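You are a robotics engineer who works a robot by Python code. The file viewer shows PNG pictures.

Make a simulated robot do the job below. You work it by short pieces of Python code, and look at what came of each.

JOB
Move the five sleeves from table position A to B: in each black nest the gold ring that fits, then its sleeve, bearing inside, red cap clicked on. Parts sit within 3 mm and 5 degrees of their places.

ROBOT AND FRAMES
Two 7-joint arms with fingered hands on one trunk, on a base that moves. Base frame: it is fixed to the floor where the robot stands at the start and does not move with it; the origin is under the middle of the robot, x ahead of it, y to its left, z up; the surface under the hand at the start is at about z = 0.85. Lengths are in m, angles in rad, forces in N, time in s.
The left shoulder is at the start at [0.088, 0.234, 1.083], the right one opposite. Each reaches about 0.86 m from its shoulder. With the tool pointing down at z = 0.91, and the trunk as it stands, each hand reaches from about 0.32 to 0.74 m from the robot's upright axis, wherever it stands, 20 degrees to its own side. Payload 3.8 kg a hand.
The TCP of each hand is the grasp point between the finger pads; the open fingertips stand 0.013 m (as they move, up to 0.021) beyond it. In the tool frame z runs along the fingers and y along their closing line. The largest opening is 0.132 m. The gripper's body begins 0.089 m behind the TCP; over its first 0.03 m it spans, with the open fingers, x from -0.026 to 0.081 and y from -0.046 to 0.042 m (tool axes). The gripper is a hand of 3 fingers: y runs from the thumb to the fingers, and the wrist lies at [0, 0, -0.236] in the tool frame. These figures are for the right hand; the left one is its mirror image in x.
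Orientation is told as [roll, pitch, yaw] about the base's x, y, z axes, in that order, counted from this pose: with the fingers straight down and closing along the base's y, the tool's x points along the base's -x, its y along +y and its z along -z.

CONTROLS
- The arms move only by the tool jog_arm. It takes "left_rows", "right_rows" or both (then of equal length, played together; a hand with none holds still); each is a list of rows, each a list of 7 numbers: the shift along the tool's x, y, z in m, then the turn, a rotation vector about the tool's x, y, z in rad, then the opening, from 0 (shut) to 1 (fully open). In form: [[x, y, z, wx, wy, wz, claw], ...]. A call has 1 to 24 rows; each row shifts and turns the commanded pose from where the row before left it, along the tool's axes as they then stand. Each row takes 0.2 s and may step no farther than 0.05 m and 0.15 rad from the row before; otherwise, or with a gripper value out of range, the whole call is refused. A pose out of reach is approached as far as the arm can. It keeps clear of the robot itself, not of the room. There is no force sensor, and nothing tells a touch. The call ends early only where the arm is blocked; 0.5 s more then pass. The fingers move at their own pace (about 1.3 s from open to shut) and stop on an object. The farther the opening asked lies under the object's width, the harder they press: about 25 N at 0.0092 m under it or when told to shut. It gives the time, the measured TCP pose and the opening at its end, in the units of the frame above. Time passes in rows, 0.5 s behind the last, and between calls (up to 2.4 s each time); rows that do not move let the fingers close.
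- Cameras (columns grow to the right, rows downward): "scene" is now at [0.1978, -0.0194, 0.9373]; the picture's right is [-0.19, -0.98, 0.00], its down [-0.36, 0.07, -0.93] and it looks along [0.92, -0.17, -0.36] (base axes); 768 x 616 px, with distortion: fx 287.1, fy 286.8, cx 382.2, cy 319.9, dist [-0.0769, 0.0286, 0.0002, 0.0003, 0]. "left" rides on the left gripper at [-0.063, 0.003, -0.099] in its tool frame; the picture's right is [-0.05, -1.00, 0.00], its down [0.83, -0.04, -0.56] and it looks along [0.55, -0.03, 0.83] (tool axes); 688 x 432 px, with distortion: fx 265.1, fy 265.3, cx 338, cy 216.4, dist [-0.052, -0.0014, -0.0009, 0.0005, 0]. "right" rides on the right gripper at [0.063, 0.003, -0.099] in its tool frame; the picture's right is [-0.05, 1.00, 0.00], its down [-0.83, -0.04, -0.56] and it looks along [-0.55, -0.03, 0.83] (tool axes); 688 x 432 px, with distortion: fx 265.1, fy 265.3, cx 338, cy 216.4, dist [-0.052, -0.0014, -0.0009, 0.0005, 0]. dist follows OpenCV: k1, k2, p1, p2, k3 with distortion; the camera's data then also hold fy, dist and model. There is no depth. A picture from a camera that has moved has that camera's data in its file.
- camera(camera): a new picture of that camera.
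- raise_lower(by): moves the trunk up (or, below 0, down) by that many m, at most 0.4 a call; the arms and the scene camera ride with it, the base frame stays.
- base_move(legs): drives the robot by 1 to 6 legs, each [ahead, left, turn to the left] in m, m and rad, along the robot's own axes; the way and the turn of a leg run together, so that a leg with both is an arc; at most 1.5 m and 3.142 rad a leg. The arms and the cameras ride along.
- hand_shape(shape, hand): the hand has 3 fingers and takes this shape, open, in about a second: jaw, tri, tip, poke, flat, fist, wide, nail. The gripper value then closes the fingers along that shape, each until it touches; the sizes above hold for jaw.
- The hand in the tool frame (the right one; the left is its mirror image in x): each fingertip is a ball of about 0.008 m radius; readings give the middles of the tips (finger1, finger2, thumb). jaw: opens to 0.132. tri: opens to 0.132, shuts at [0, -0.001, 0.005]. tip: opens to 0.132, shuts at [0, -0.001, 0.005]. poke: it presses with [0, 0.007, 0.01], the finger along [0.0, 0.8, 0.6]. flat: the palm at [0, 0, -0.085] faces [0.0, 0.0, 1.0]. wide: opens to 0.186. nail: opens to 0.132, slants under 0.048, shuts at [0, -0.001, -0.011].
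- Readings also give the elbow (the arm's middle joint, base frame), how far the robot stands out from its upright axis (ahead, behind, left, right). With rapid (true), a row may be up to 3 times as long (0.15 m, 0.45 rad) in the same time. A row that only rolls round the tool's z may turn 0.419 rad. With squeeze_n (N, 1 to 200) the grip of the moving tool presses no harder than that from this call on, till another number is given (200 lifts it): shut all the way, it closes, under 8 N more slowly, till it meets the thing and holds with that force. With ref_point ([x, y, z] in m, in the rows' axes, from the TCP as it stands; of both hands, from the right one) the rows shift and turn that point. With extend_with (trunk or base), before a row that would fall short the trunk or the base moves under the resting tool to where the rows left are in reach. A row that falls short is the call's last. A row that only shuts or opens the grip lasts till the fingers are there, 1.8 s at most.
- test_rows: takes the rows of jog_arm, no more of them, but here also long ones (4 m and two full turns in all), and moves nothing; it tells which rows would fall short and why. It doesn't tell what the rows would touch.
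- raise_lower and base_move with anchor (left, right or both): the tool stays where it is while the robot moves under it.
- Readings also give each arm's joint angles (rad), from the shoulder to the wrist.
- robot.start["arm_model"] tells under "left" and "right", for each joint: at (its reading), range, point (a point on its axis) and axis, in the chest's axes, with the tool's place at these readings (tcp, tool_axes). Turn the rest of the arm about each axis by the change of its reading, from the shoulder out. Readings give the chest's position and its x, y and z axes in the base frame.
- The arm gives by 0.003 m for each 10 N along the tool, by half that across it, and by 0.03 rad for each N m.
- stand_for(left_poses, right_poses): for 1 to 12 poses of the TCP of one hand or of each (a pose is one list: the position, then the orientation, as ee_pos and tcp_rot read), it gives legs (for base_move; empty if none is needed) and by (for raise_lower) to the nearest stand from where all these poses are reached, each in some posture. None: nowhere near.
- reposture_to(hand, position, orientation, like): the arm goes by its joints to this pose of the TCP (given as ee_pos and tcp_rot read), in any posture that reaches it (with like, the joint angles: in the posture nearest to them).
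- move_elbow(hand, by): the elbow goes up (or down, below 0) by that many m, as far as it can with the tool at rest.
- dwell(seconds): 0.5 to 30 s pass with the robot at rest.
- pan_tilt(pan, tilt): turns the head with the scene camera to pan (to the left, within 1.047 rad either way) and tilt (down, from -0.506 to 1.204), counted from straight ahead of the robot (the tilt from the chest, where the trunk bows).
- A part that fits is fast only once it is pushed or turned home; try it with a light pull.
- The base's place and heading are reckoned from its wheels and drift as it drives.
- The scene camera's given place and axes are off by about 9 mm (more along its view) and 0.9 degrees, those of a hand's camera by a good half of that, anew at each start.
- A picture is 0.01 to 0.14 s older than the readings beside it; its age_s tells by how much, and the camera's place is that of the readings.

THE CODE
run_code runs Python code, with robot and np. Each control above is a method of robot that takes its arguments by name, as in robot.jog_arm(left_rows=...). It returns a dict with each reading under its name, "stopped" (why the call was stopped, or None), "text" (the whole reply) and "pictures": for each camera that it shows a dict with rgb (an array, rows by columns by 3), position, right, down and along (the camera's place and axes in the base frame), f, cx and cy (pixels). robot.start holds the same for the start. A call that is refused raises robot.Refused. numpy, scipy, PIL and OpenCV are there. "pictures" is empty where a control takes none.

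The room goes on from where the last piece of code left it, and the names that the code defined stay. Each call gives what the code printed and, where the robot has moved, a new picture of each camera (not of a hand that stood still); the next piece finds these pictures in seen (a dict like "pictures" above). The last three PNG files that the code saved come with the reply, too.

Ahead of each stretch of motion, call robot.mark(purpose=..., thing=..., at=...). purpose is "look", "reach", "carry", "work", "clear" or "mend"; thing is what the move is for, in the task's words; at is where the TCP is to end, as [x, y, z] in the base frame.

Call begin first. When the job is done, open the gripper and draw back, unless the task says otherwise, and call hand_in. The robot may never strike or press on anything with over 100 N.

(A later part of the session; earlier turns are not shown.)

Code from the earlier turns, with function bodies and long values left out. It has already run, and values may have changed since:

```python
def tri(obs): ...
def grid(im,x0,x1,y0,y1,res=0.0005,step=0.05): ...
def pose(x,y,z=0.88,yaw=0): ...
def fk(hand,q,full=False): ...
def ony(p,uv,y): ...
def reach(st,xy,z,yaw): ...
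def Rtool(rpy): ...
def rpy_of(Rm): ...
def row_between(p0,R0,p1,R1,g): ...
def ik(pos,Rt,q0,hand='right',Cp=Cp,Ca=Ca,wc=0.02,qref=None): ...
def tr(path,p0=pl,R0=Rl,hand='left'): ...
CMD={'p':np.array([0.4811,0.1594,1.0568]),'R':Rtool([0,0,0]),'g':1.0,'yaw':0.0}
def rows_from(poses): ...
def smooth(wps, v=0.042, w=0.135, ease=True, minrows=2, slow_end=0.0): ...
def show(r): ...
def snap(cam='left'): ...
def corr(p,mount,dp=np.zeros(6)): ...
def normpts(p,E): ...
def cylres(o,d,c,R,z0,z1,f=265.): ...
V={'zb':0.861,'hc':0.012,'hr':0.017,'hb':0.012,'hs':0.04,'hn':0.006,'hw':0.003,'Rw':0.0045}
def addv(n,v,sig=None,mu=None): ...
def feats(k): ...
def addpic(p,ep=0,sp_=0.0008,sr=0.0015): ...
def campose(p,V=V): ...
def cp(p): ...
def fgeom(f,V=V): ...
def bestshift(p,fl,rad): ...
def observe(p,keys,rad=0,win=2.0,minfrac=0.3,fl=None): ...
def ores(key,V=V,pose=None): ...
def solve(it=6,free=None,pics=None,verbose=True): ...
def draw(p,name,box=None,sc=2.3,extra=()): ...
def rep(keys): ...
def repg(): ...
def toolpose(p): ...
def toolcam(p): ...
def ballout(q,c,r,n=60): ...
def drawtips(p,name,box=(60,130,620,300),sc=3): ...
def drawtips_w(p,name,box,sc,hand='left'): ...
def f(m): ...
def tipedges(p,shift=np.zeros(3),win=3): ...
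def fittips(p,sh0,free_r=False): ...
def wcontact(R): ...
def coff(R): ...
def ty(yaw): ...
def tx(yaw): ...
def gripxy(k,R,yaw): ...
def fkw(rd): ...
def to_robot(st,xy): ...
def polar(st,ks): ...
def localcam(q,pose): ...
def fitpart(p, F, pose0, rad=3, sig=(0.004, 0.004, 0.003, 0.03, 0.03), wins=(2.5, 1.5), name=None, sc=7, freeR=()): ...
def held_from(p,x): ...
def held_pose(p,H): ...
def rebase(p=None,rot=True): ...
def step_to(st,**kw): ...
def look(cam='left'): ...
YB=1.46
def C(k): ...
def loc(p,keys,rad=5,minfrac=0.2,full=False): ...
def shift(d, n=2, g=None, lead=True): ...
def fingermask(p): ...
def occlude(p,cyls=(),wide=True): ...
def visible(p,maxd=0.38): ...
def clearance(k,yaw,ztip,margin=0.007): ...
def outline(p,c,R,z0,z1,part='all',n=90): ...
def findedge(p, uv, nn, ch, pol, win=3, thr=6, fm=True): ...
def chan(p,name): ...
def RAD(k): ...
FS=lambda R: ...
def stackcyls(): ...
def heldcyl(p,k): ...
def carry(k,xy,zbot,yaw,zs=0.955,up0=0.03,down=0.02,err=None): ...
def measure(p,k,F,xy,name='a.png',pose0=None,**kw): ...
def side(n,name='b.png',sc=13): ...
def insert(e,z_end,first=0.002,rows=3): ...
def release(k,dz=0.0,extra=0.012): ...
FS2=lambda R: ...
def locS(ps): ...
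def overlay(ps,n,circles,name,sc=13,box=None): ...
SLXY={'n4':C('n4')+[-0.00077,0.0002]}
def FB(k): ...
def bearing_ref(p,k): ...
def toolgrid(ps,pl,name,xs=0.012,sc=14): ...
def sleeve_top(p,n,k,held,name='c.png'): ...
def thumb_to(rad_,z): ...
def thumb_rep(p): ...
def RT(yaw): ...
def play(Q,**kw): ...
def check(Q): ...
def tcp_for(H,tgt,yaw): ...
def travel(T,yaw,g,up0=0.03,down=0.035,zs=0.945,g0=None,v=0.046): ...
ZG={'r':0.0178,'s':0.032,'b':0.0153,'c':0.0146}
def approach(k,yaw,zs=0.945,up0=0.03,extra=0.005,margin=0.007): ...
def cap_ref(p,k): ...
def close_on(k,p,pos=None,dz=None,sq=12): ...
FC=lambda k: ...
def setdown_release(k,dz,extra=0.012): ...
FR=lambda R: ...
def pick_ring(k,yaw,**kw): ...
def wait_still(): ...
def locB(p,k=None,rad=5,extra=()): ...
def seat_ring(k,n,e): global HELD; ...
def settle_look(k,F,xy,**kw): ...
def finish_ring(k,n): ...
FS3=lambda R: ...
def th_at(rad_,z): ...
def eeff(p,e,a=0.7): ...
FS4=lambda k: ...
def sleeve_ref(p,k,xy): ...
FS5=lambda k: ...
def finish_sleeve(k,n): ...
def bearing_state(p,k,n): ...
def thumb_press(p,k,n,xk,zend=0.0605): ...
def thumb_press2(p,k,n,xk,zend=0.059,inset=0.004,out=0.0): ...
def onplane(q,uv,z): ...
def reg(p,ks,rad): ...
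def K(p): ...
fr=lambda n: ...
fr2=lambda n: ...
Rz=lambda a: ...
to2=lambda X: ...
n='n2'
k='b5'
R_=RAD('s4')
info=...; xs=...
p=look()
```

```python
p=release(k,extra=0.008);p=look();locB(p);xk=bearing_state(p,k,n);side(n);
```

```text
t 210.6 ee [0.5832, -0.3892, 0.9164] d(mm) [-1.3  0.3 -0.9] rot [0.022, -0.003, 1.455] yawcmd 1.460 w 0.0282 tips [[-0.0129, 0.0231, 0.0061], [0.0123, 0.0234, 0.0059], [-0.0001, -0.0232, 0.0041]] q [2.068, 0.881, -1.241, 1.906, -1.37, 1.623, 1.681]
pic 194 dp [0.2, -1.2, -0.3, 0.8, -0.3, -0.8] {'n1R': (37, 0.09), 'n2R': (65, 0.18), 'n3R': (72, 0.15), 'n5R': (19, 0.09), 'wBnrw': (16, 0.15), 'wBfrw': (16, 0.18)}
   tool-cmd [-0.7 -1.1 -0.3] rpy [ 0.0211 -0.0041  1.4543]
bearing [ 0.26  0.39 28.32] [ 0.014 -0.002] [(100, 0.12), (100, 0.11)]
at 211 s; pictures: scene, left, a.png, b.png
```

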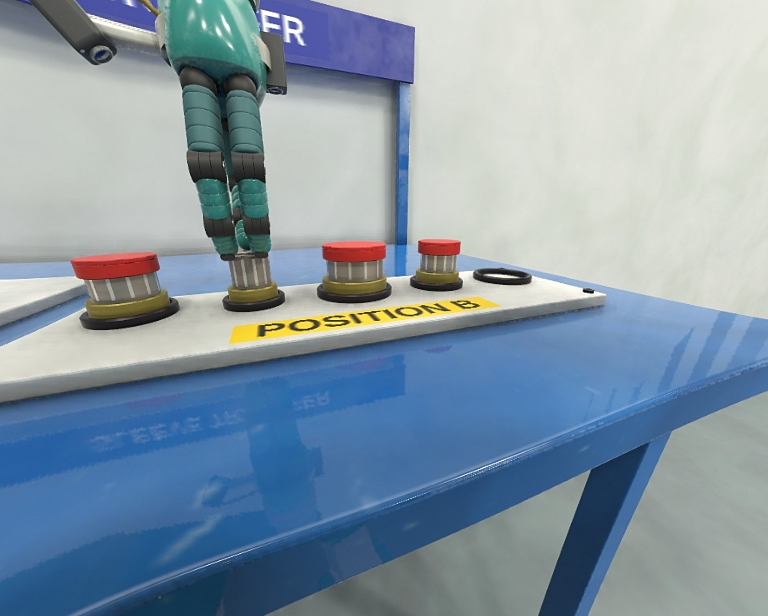

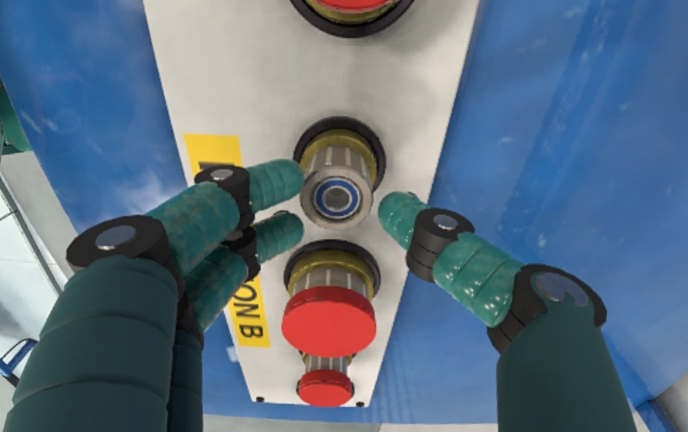

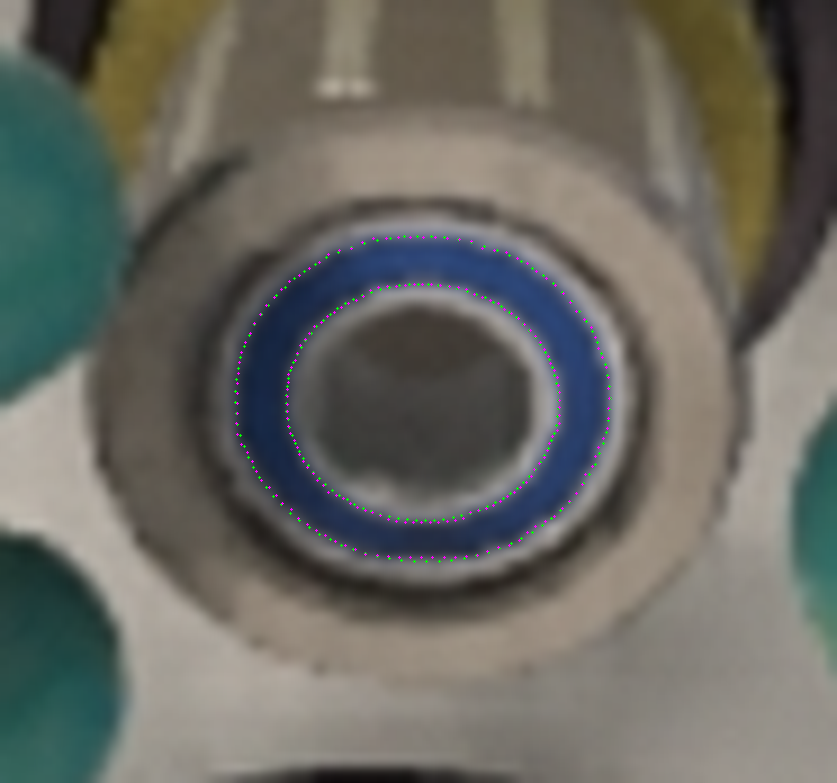

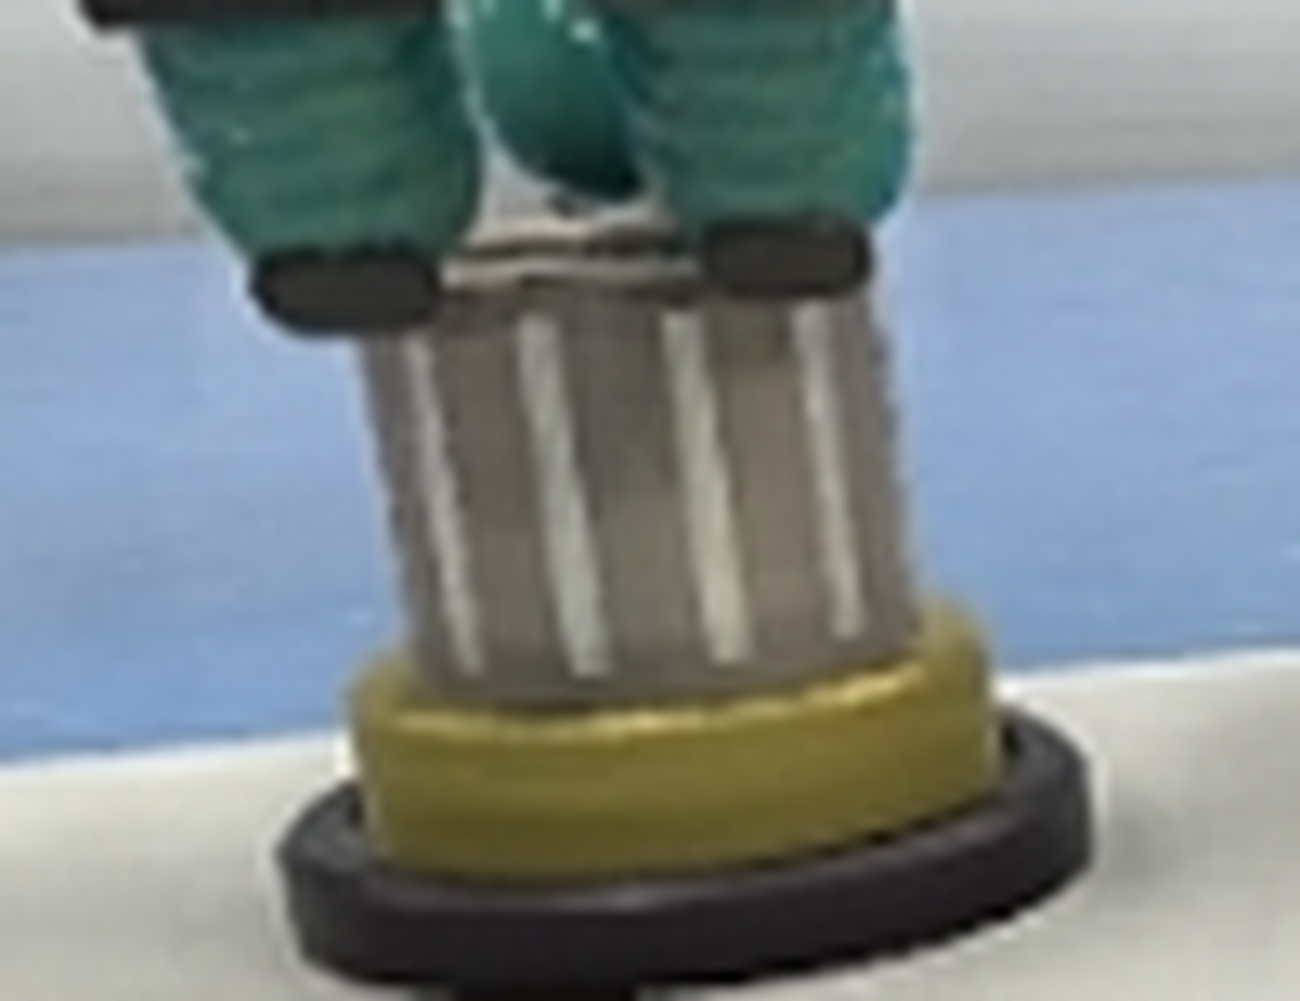

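```python
xs,info=fitpart(p,FS5('s4'),[*SLXY[n],V['zb']+0.0062,0,0],sig=(.004,.004,.00001,.0001,.0001),rad=1,wins=(3,2,1.5),name='b.png');print(((xs[:3]-[*SLXY[n],V['zb']])*1e3).round(2),info)
SLXY[n]=xs[:2].copy()
k='c1';print([(y,clearance(k,y,ZG['c']-0.0044)) for y in (1.1,1.3,1.46,1.6,1.8,2.0)])
ERR=np.array([0.0003,-0.001,0.0003])
p=approach(k,1.46,up0=0.018,extra=0.0008,zs=0.947)
x=cap_ref(p,k);xb=x.copy();x_,info=fitpart(p,FC(k),x[:5],name='a.png',sc=7)
```

```text
[0.11 0.44 6.2 ] [(40, 0.28), (50, 0.35), (26, 0.71)]
[(1.1, (0.0178, 'c3')), (1.3, (0.0183, 'c3')), (1.46, (0.0212, 'c3')), (1.6, (0.0254, 'c3')), (1.8, (0.0333, 'c3')), (2.0, (0.0427, 'c3'))]
clearance (0.0212, 'c3')
20 rows None
t 214.8 ee [0.6583, 0.2123, 0.8774] d(mm) [-3.1  0.1 -0.1] rot [0.022, -0.003, 1.455] yawcmd 1.460 w 0.0496 tips [[-0.0111, 0.0329, 0.0059], [0.0127, 0.0328, 0.0053], [0.0002, -0.0341, 0.0037]] q [1.689, 2.185, -1.573, 1.587, -1.199, 1.33, -0.073]
pic 196 dp [0.7, -0.3, 0.0, 0.2, -2.8, -0.7] {'r1R': (132, 0.13), 'c1R': (124, 0.18), 's3R': (34, 0.12)}
   tool-cmd [-2.1 -1.3  0.5] rpy [ 0.0192 -0.005   1.4552]
part in tool [-0.5 -1.7 15.6] tool above board 15.6
cap [660.81 211.33 862.36   0.04  -0.02  18.28  17.82] [(109, 0.18), (29, 0.24)]
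at 215 s; pictures: scene, left, b.png, a.png
```

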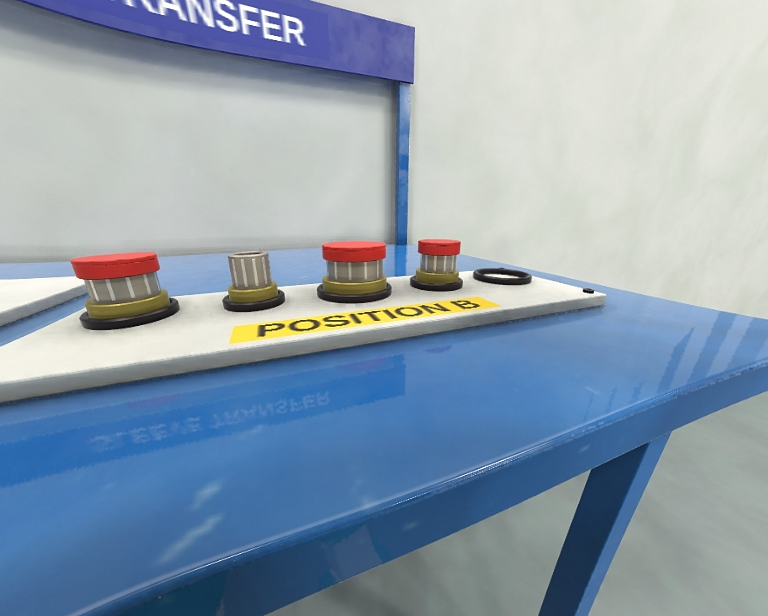

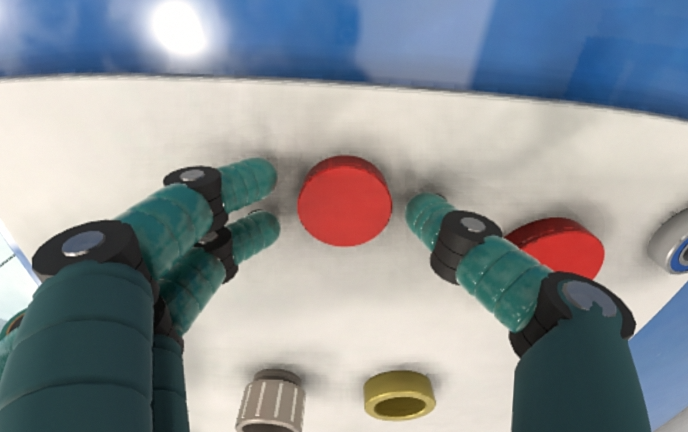

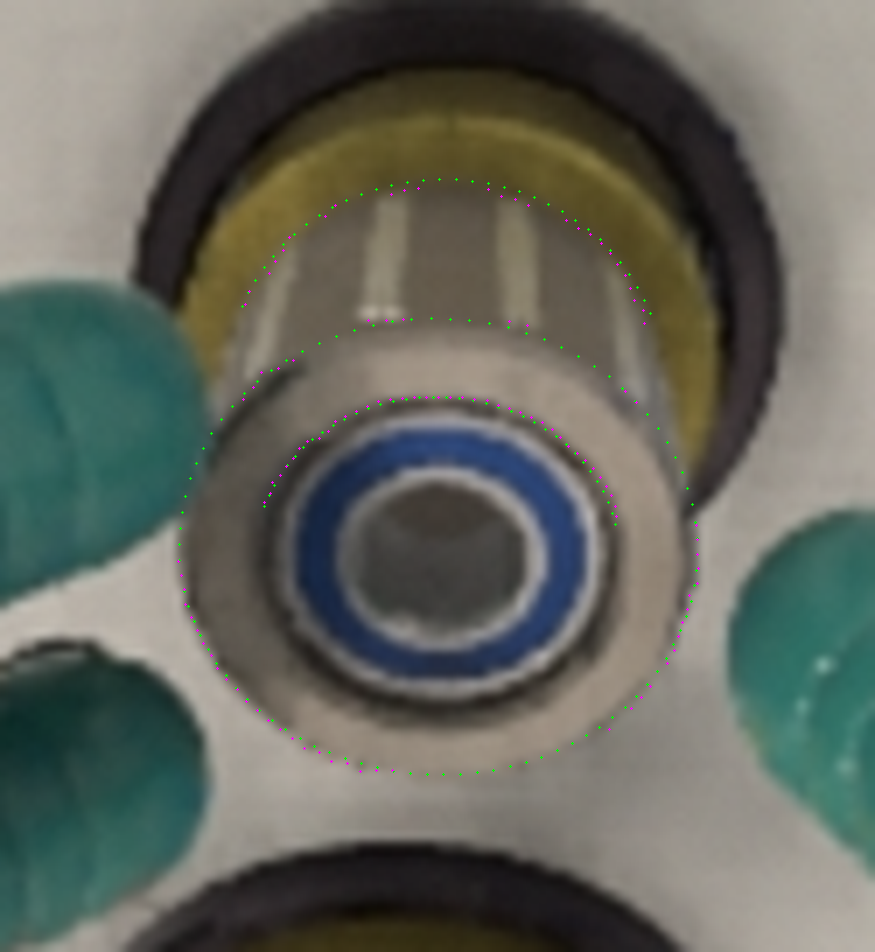

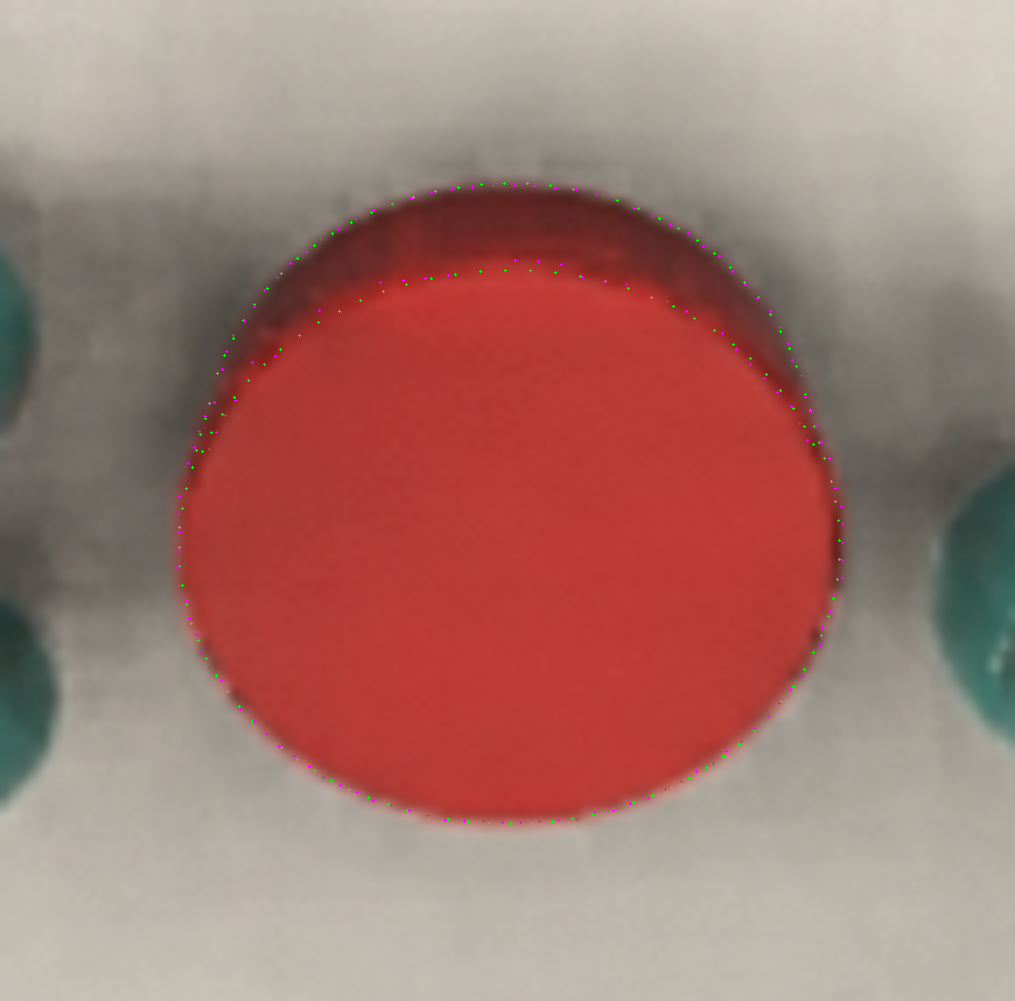

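```python
SLXY[n]=SLXY[n]-[0,0.00015]
t0=toolpose(p)[0];pos=xb[:2]-0.2*(xb[:2]-t0[:2])
p=close_on(k,p,pos=pos,dz=-0.0014,sq=12)
x,e=measure(p,k,FC(k),xb[:2],pose0=[*xb[:3],0,0],sc=7);HELD=held_from(p,x)
if HELD[0][2]<0.0152 and np.abs(x[3:5]).max()<0.045:
    ERRB=np.array([-0.0006,-0.0012,-0.0003])
    p=carry(k,SLXY[n],0.0470,YB,zs=0.947,up0=0.035,down=0.016)
    x,e=measure(p,k,FC(k),SLXY[n],sc=7);side(n);
```

```text
correction [ 2.1  0.3 -1.4]
t 216.3 ee [0.661, 0.2118, 0.8763] d(mm) [-2.5 -0.7  0.2] rot [0.021, -0.002, 1.456] yawcmd 1.460 w 0.0311 tips [[-0.0114, 0.0224, 0.0047], [0.0126, 0.0231, 0.0046], [-0.0005, -0.0238, 0.0038]] q [1.689, 2.178, -1.573, 1.58, -1.197, 1.328, -0.075]
expected width 0.0297
pic 197 dp [1.1, -0.6, -0.2, -0.8, -2.5, 0.2] {'r1R': (132, 0.13), 's3R': (28, 0.13)}
   tool-cmd [-1.7 -1.8  0.7] rpy [ 0.0189 -0.0033  1.4552]
tool above board 14.4
[(71, 0.13), (27, 0.49)] part-target [ 0.56 -0.31 -0.39] tilt [-7. 10.] in tool [-0.3  0.2 14.8] [-11.  10.]
22 rows None
t 221.0 ee [0.5807, -0.3892, 0.9244] d(mm) [-2.3  0.4 -0. ] rot [0.02, -0.002, 1.456] yawcmd 1.460 w 0.0302 tips [[-0.012, 0.0219, 0.0043], [0.0126, 0.0231, 0.0046], [0.0004, -0.0231, 0.0037]] q [2.068, 0.881, -1.225, 1.915, -1.361, 1.635, 1.691]
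pic 198 dp [0.9, -1.1, 0.5, 0.3, -0.5, -1.4] {'n1R': (39, 0.07), 'n2R': (65, 0.18), 'n3R': (43, 0.14), 'n5R': (25, 0.11), 'wBnrw': (16, 0.28), 'wBfrw': (16, 0.13)}
   tool-cmd [-3.3  0.2 -0.2] rpy [ 0.0199 -0.0032  1.4541]
[(43, 0.15), (22, 0.33)] part-target [-3.12  1.49 47.46] tilt [ 16. -15.] in tool [-0.3  0.6 14.4] [14. 33.]
at 221 s; pictures: scene, left, a.png, b.png
```

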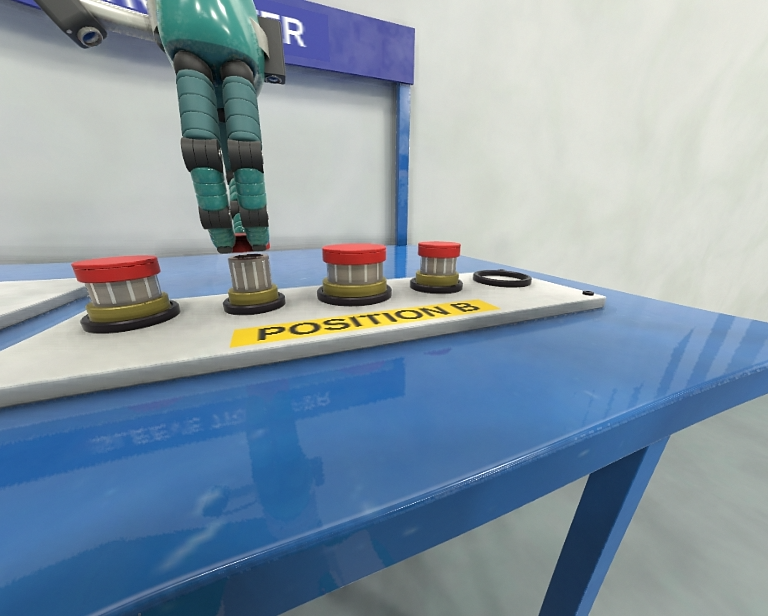

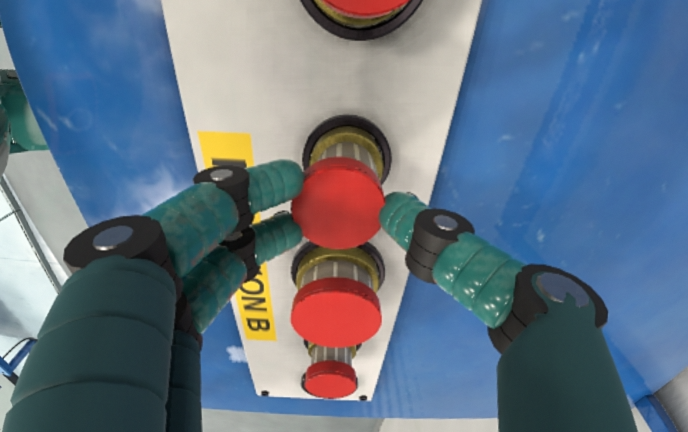

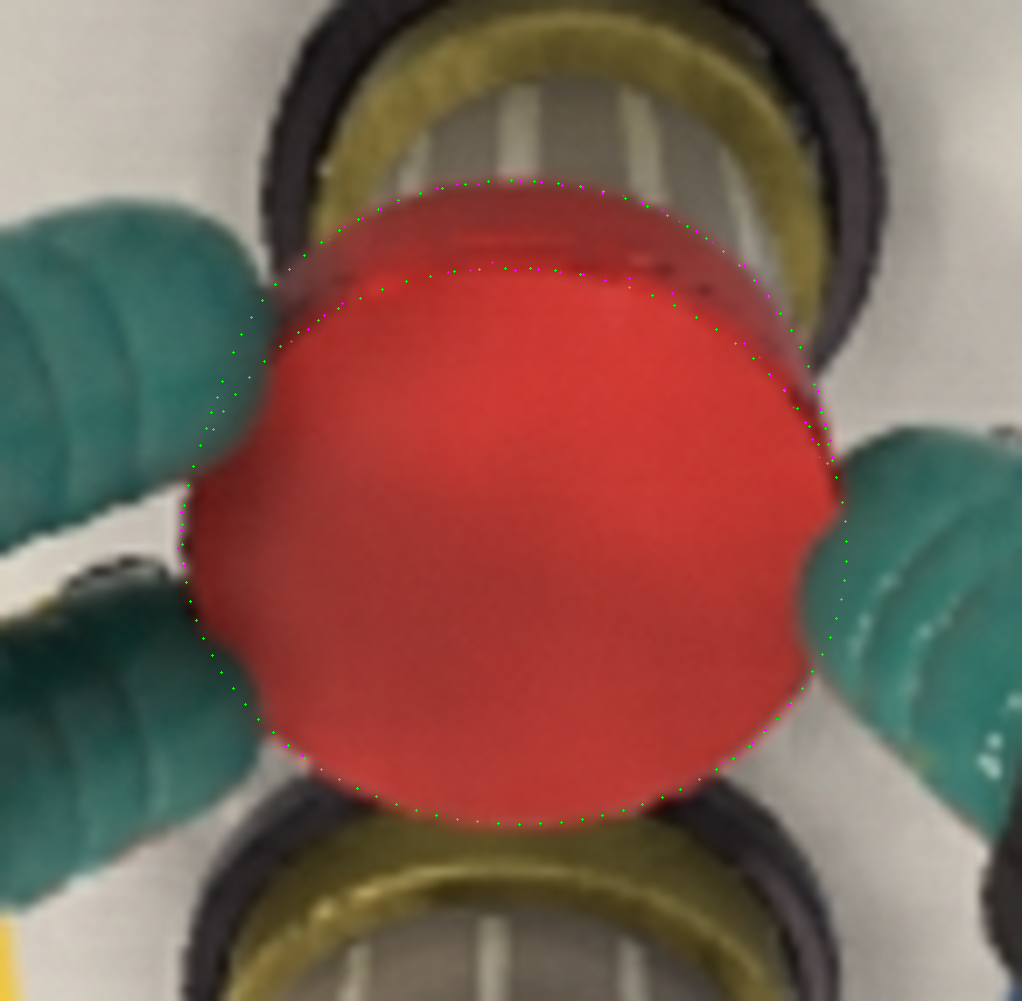

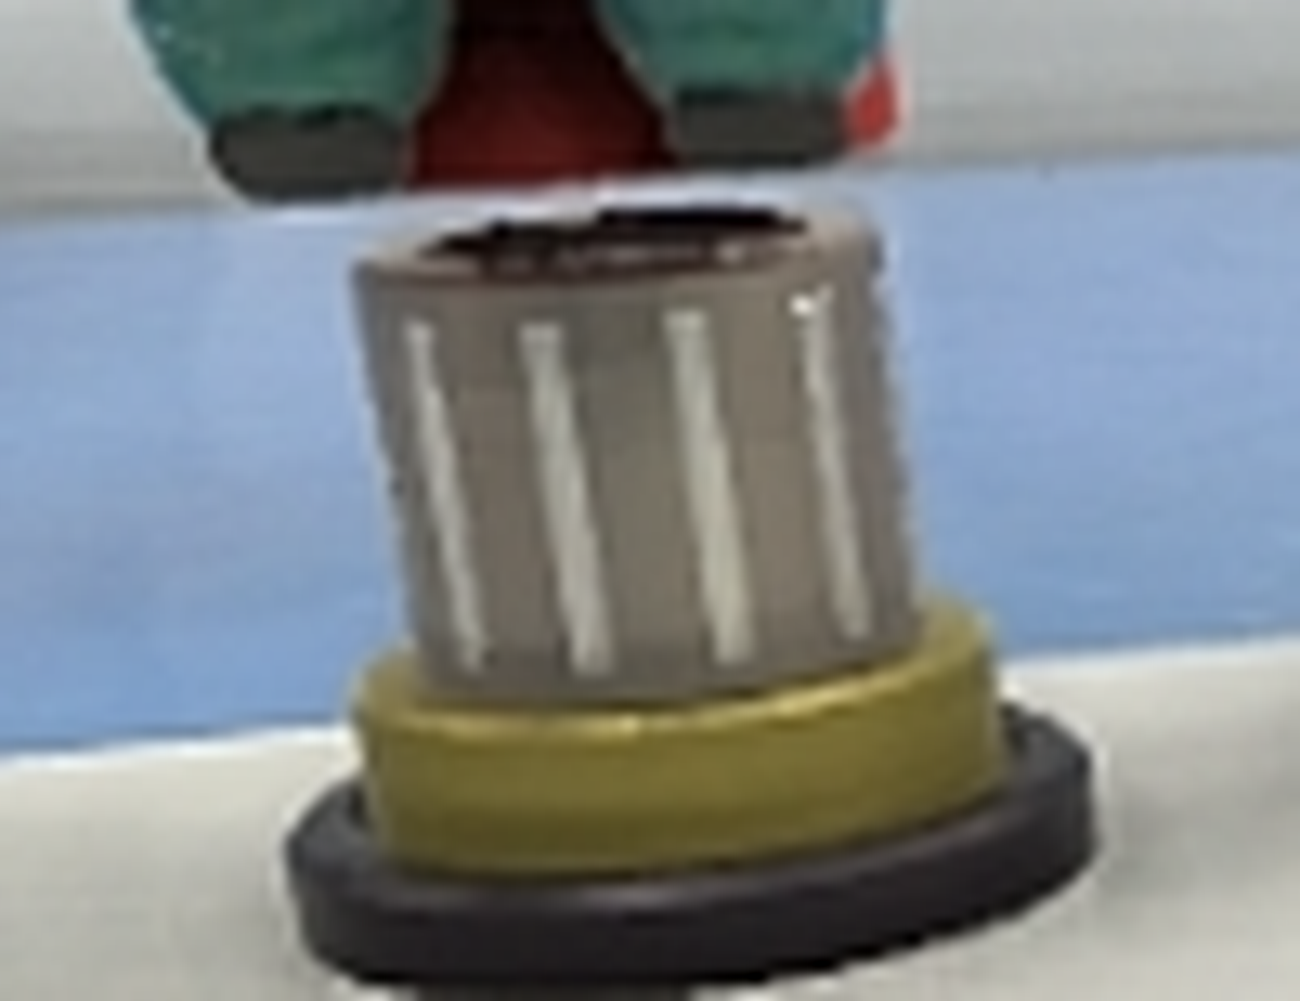

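```python
HELD=held_from(p,x);MEAN=np.array([-0.0012,-0.0009,0])
ee=eeff(p,e,0.5);print(ee*1e3)
r=insert(ee,0.0435,first=0.0015,rows=1)
p=look();locB(p,k);x,e=measure(p,k,FC(k),SLXY[n],sc=7);side(n);
```

```text
[-2.0461  0.9649 47.4595]
t 221.7 ee [0.583, -0.3903, 0.9193] d(mm) [-2.1  0.3 -1.2] rot [0.02, -0.003, 1.455] yawcmd 1.460 w 0.0302 tips [[-0.012, 0.0219, 0.0043], [0.0126, 0.0231, 0.0046], [0.0004, -0.0231, 0.0037]] q [2.061, 0.876, -1.23, 1.904, -1.372, 1.632, 1.684]
pic 200 dp [-1.3, 0.3, 0.4, -0.5, 0.7, 1.4] {'n1R': (37, 0.14), 'n2R': (65, 0.16), 'n3R': (39, 0.15), 'n5R': (18, 0.06), 'wBnrw': (16, 0.24), 'wBfrw': (16, 0.19)}
   tool-cmd [-2.4 -0.6 -0.4] rpy [ 0.0208 -0.0041  1.4543]
[(45, 0.11), (26, 0.37)] part-target [-0.16 -0.22 43.22] tilt [  8. -20.] in tool [-0.3  0.6 14.5] [ 7. 40.]
at 222 s; pictures: scene, left, a.png, b.png
```

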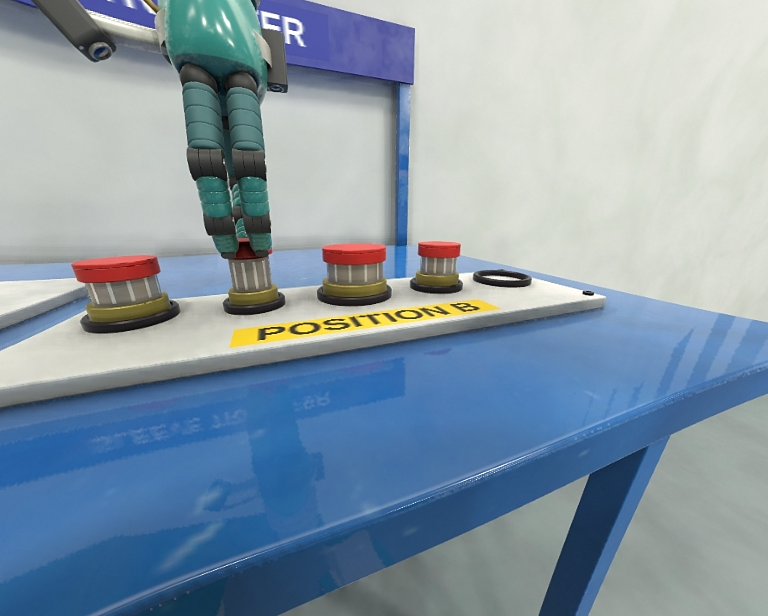

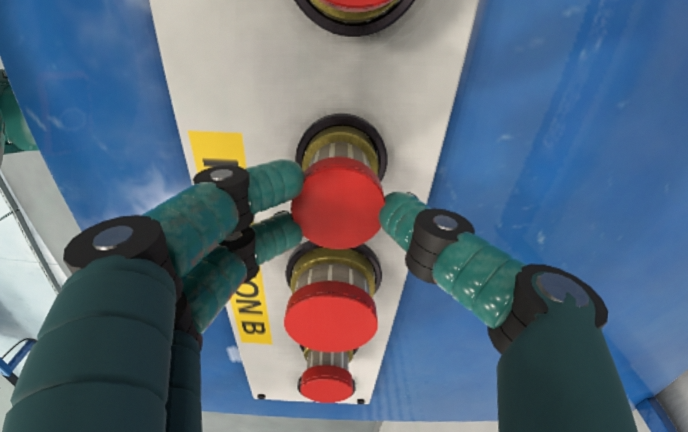

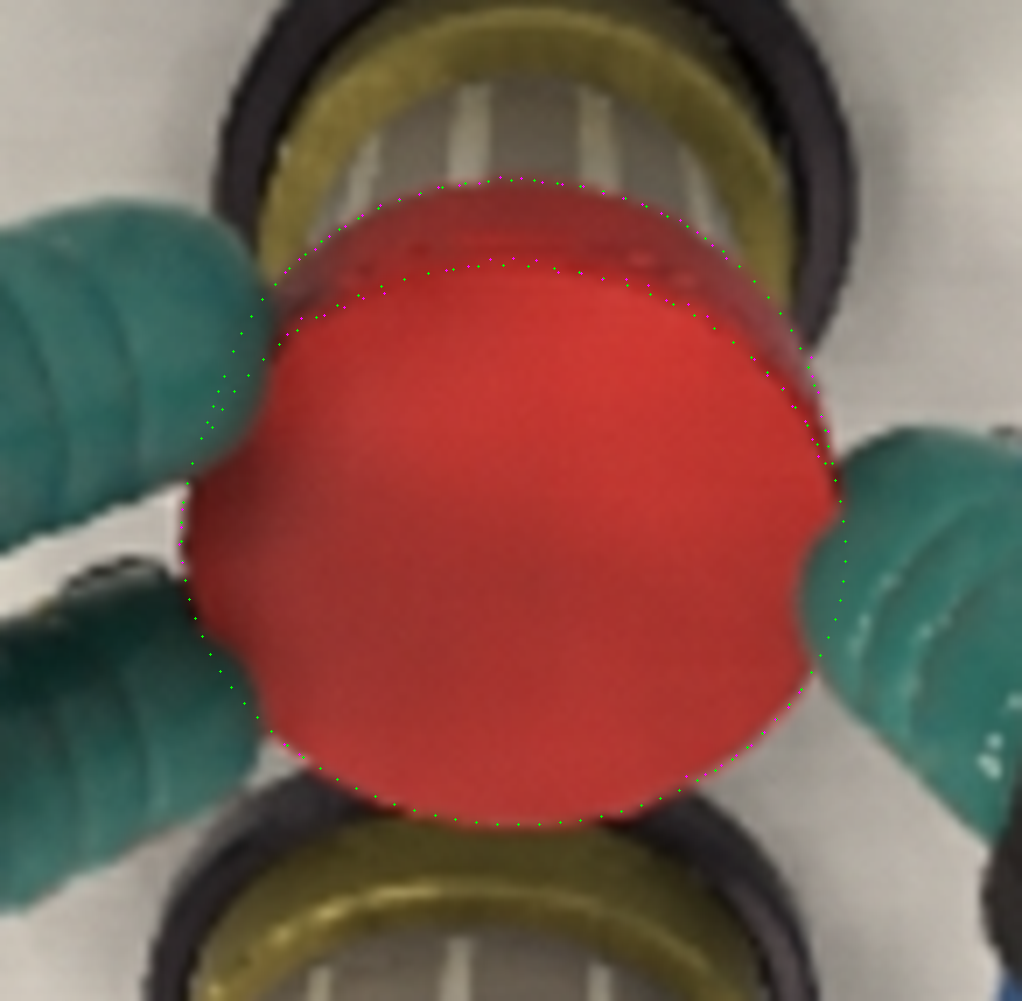

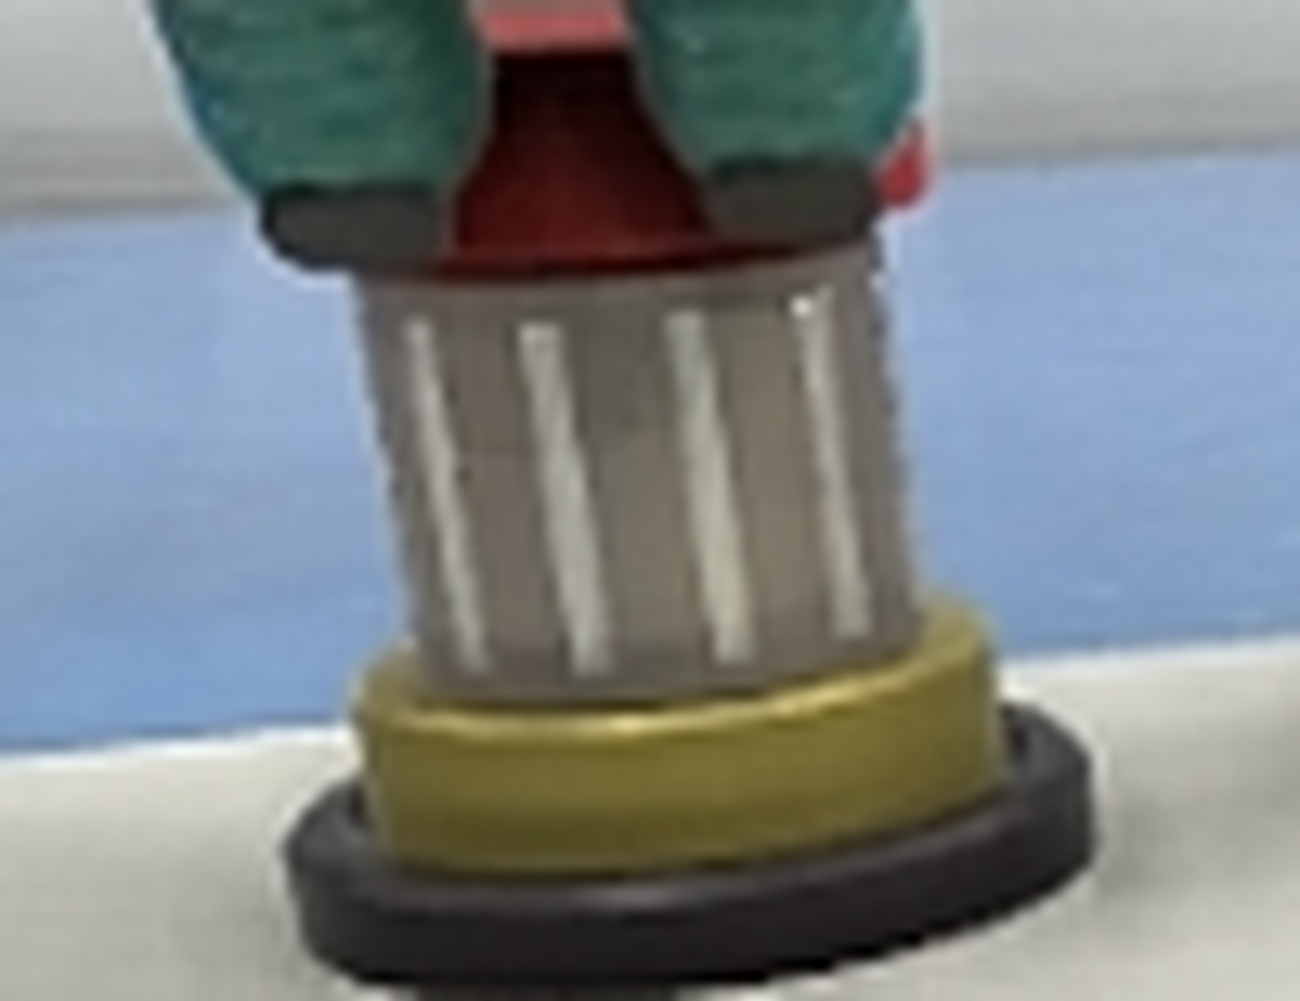

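```python
robot.mark(purpose='work',thing='red cap',at=[round(float(v),3) for v in CMD['p']-[0,0,0.0095]])
r=insert(np.array([0.0,-0.0001,e[2]]),0.034,first=0.002,rows=2)
p=look();locB(p,k);x,e=measure(p,k,FC(k),SLXY[n],sc=7)
if e[2]<0.038 and np.abs(x[3:5]).max()<0.05:
    r=play(shift([0,0,-0.008],4),squeeze_n=22)
    p=look();locB(p,k);x,e=measure(p,k,FC(k),SLXY[n],sc=7)
side(n);
```

```text
t 222.6 ee [0.5824, -0.3904, 0.9107] d(mm) [-2.7  0.1 -0.5] rot [0.022, -0.004, 1.456] yawcmd 1.460 w 0.0302 tips [[-0.012, 0.0219, 0.0043], [0.0126, 0.0231, 0.0046], [0.0004, -0.0231, 0.0037]] q [2.046, 0.874, -1.239, 1.909, -1.389, 1.62, 1.684]
pic 202 dp [-0.1, 0.2, -0.0, 1.1, 0.7, -0.3] {'n1R': (35, 0.13), 'n2R': (61, 0.16), 'n3R': (55, 0.14), 'n5R': (20, 0.07), 'wBnrw': (16, 0.32), 'wBfrw': (16, 0.17)}
   tool-cmd [-2.2 -0.6  0. ] rpy [ 0.0202 -0.0046  1.4542]
[(49, 0.11), (26, 0.18)] part-target [-0.01 -0.09 34.66] tilt [21. -7.] in tool [-0.3  0.6 14.2] [17. 25.]
t 223.9 ee [0.583, -0.3902, 0.9068] d(mm) [-2.1  0.3  3.6] rot [0.023, 0.001, 1.456] yawcmd 1.460 w 0.0299 tips [[-0.012, 0.0219, 0.0043], [0.0123, 0.0217, 0.0034], [0.0, -0.022, 0.003]] q [2.037, 0.874, -1.241, 1.911, -1.398, 1.613, 1.682]
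pic 203 dp [-0.5, -1.2, 0.5, -0.1, 0.1, -1.2] {'n1R': (33, 0.14), 'n2R': (60, 0.15), 'n3R': (58, 0.16), 'n5R': (25, 0.13), 'wBnrw': (16, 0.3), 'wBfrw': (16, 0.35)}
   tool-cmd [-1.7 -0.7  4. ] rpy [ 0.0196 -0.0025  1.454 ]
[(45, 0.17), (25, 0.22)] part-target [ 0.09 -0.22 33.32] tilt [18. -8.] in tool [-0.3  1.1 11.6] [17. 26.]
at 224 s; pictures: scene, left, a.png, b.png
```

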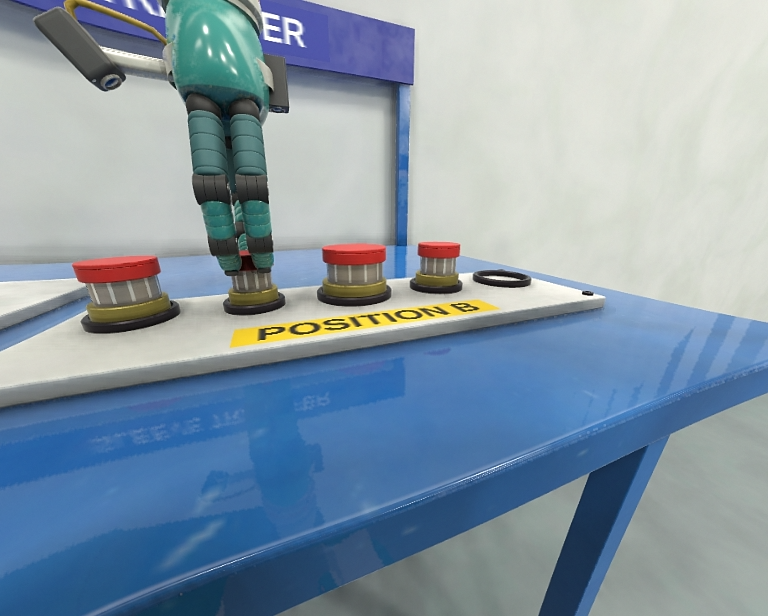

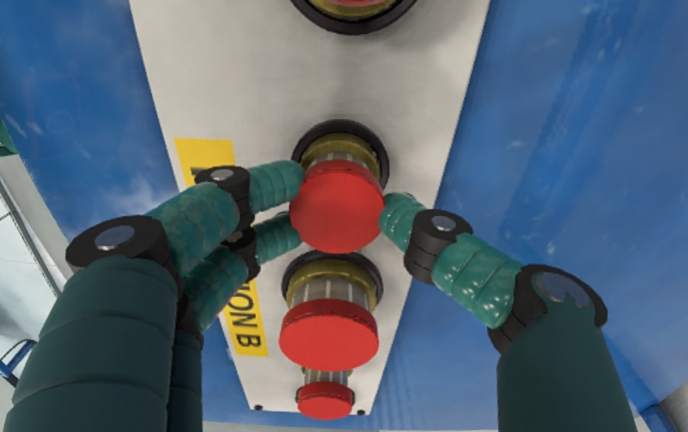

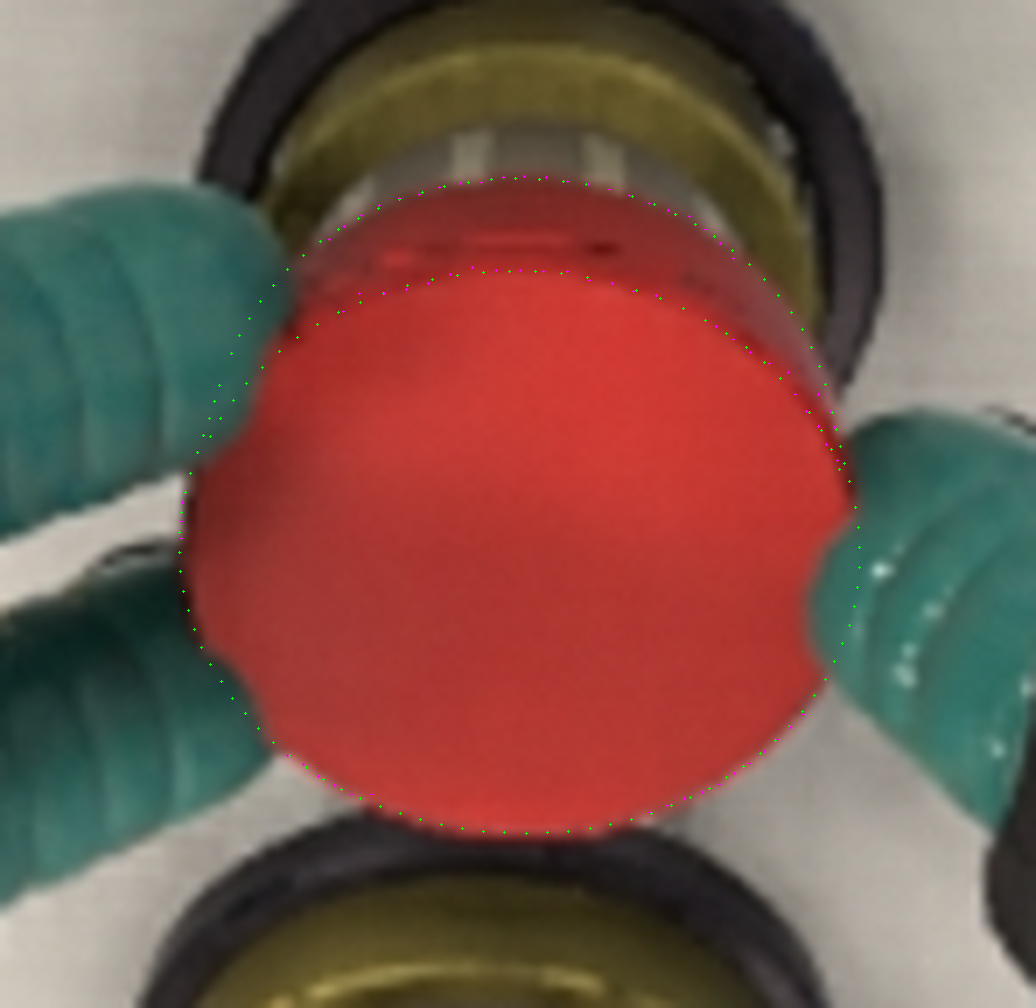

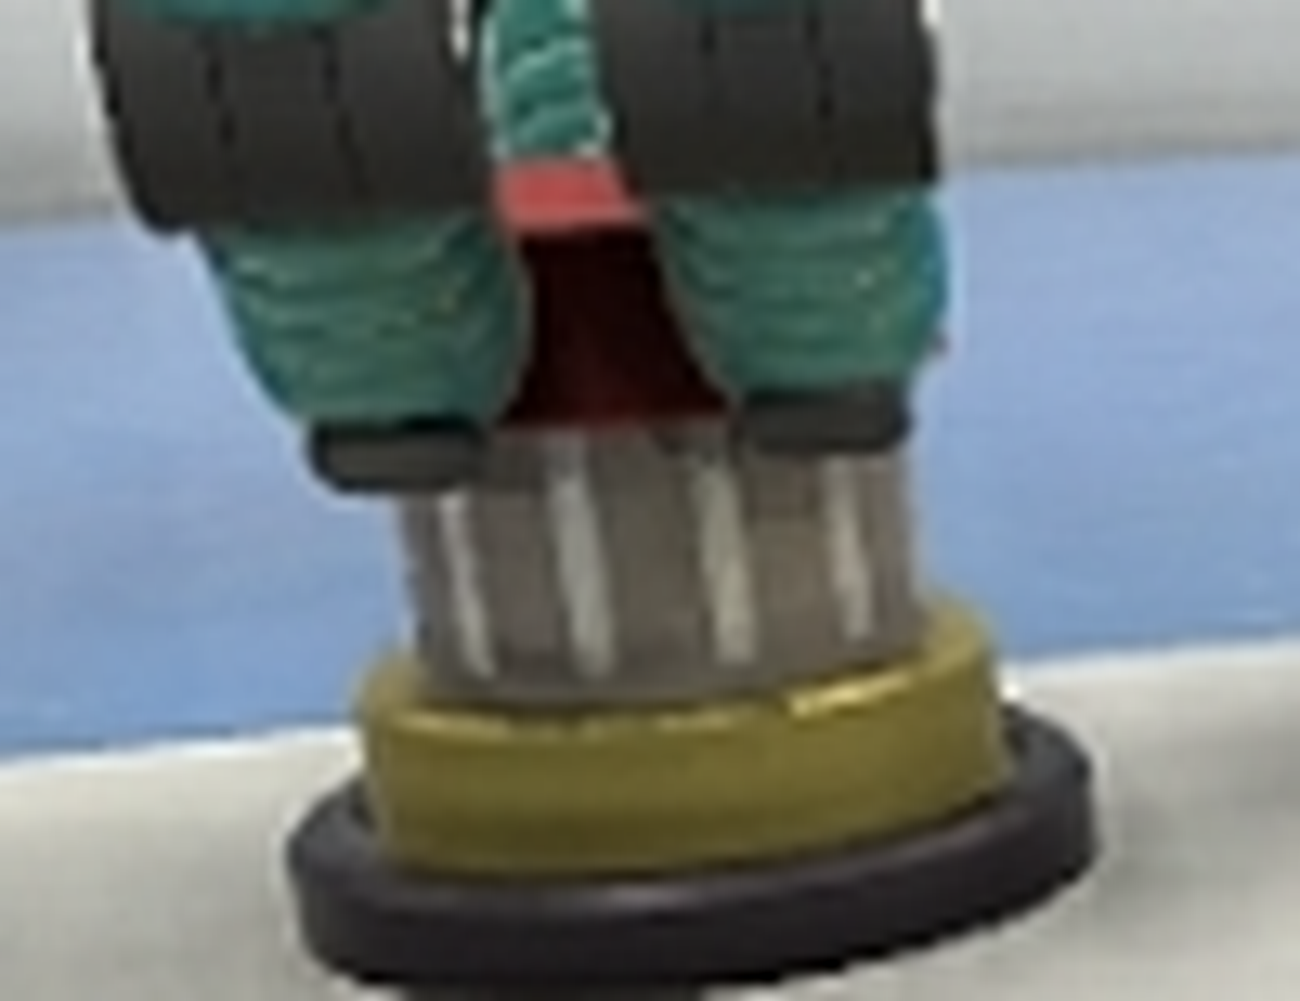

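```python
print(k,n)
robot.mark(purpose='work',thing='red cap (light pull check)',at=[float(SLXY[n][0]),float(SLXY[n][1]),float(V['zb']+0.055)])
r=play(shift([0,0,0.0105],3))
p=look();locB(p,k);measure(p,k,FC(k),SLXY[n],sc=7);side(n)
```

```text
c1 n2
t 224.8 ee [0.584, -0.3901, 0.9133] d(mm) [-1.1  0.4 -0.4] rot [0.023, -0.001, 1.456] yawcmd 1.460 w 0.0298 tips [[-0.012, 0.0219, 0.0043], [0.0127, 0.022, 0.0049], [0.0, -0.022, 0.003]] q [2.047, 0.874, -1.236, 1.908, -1.386, 1.623, 1.682]
pic 205 dp [0.3, 0.2, -0.5, 0.6, 0.1, -0.7] {'n1R': (35, 0.13), 'n2R': (62, 0.24), 'n3R': (51, 0.18), 'n5R': (19, 0.11), 'wBnrw': (16, 0.23), 'wBfrw': (15, 0.15)}
   tool-cmd [-1.5 -0.6 -0.4] rpy [ 0.0207 -0.0047  1.4543]
[(41, 0.15), (25, 0.49)] part-target [ 0.58 -0.65 38.25] tilt [-41. -47.] in tool [ 0.3  0.8 12.7] [-40.  72.]
at 225 s; pictures: scene, left, a.png, b.png
```

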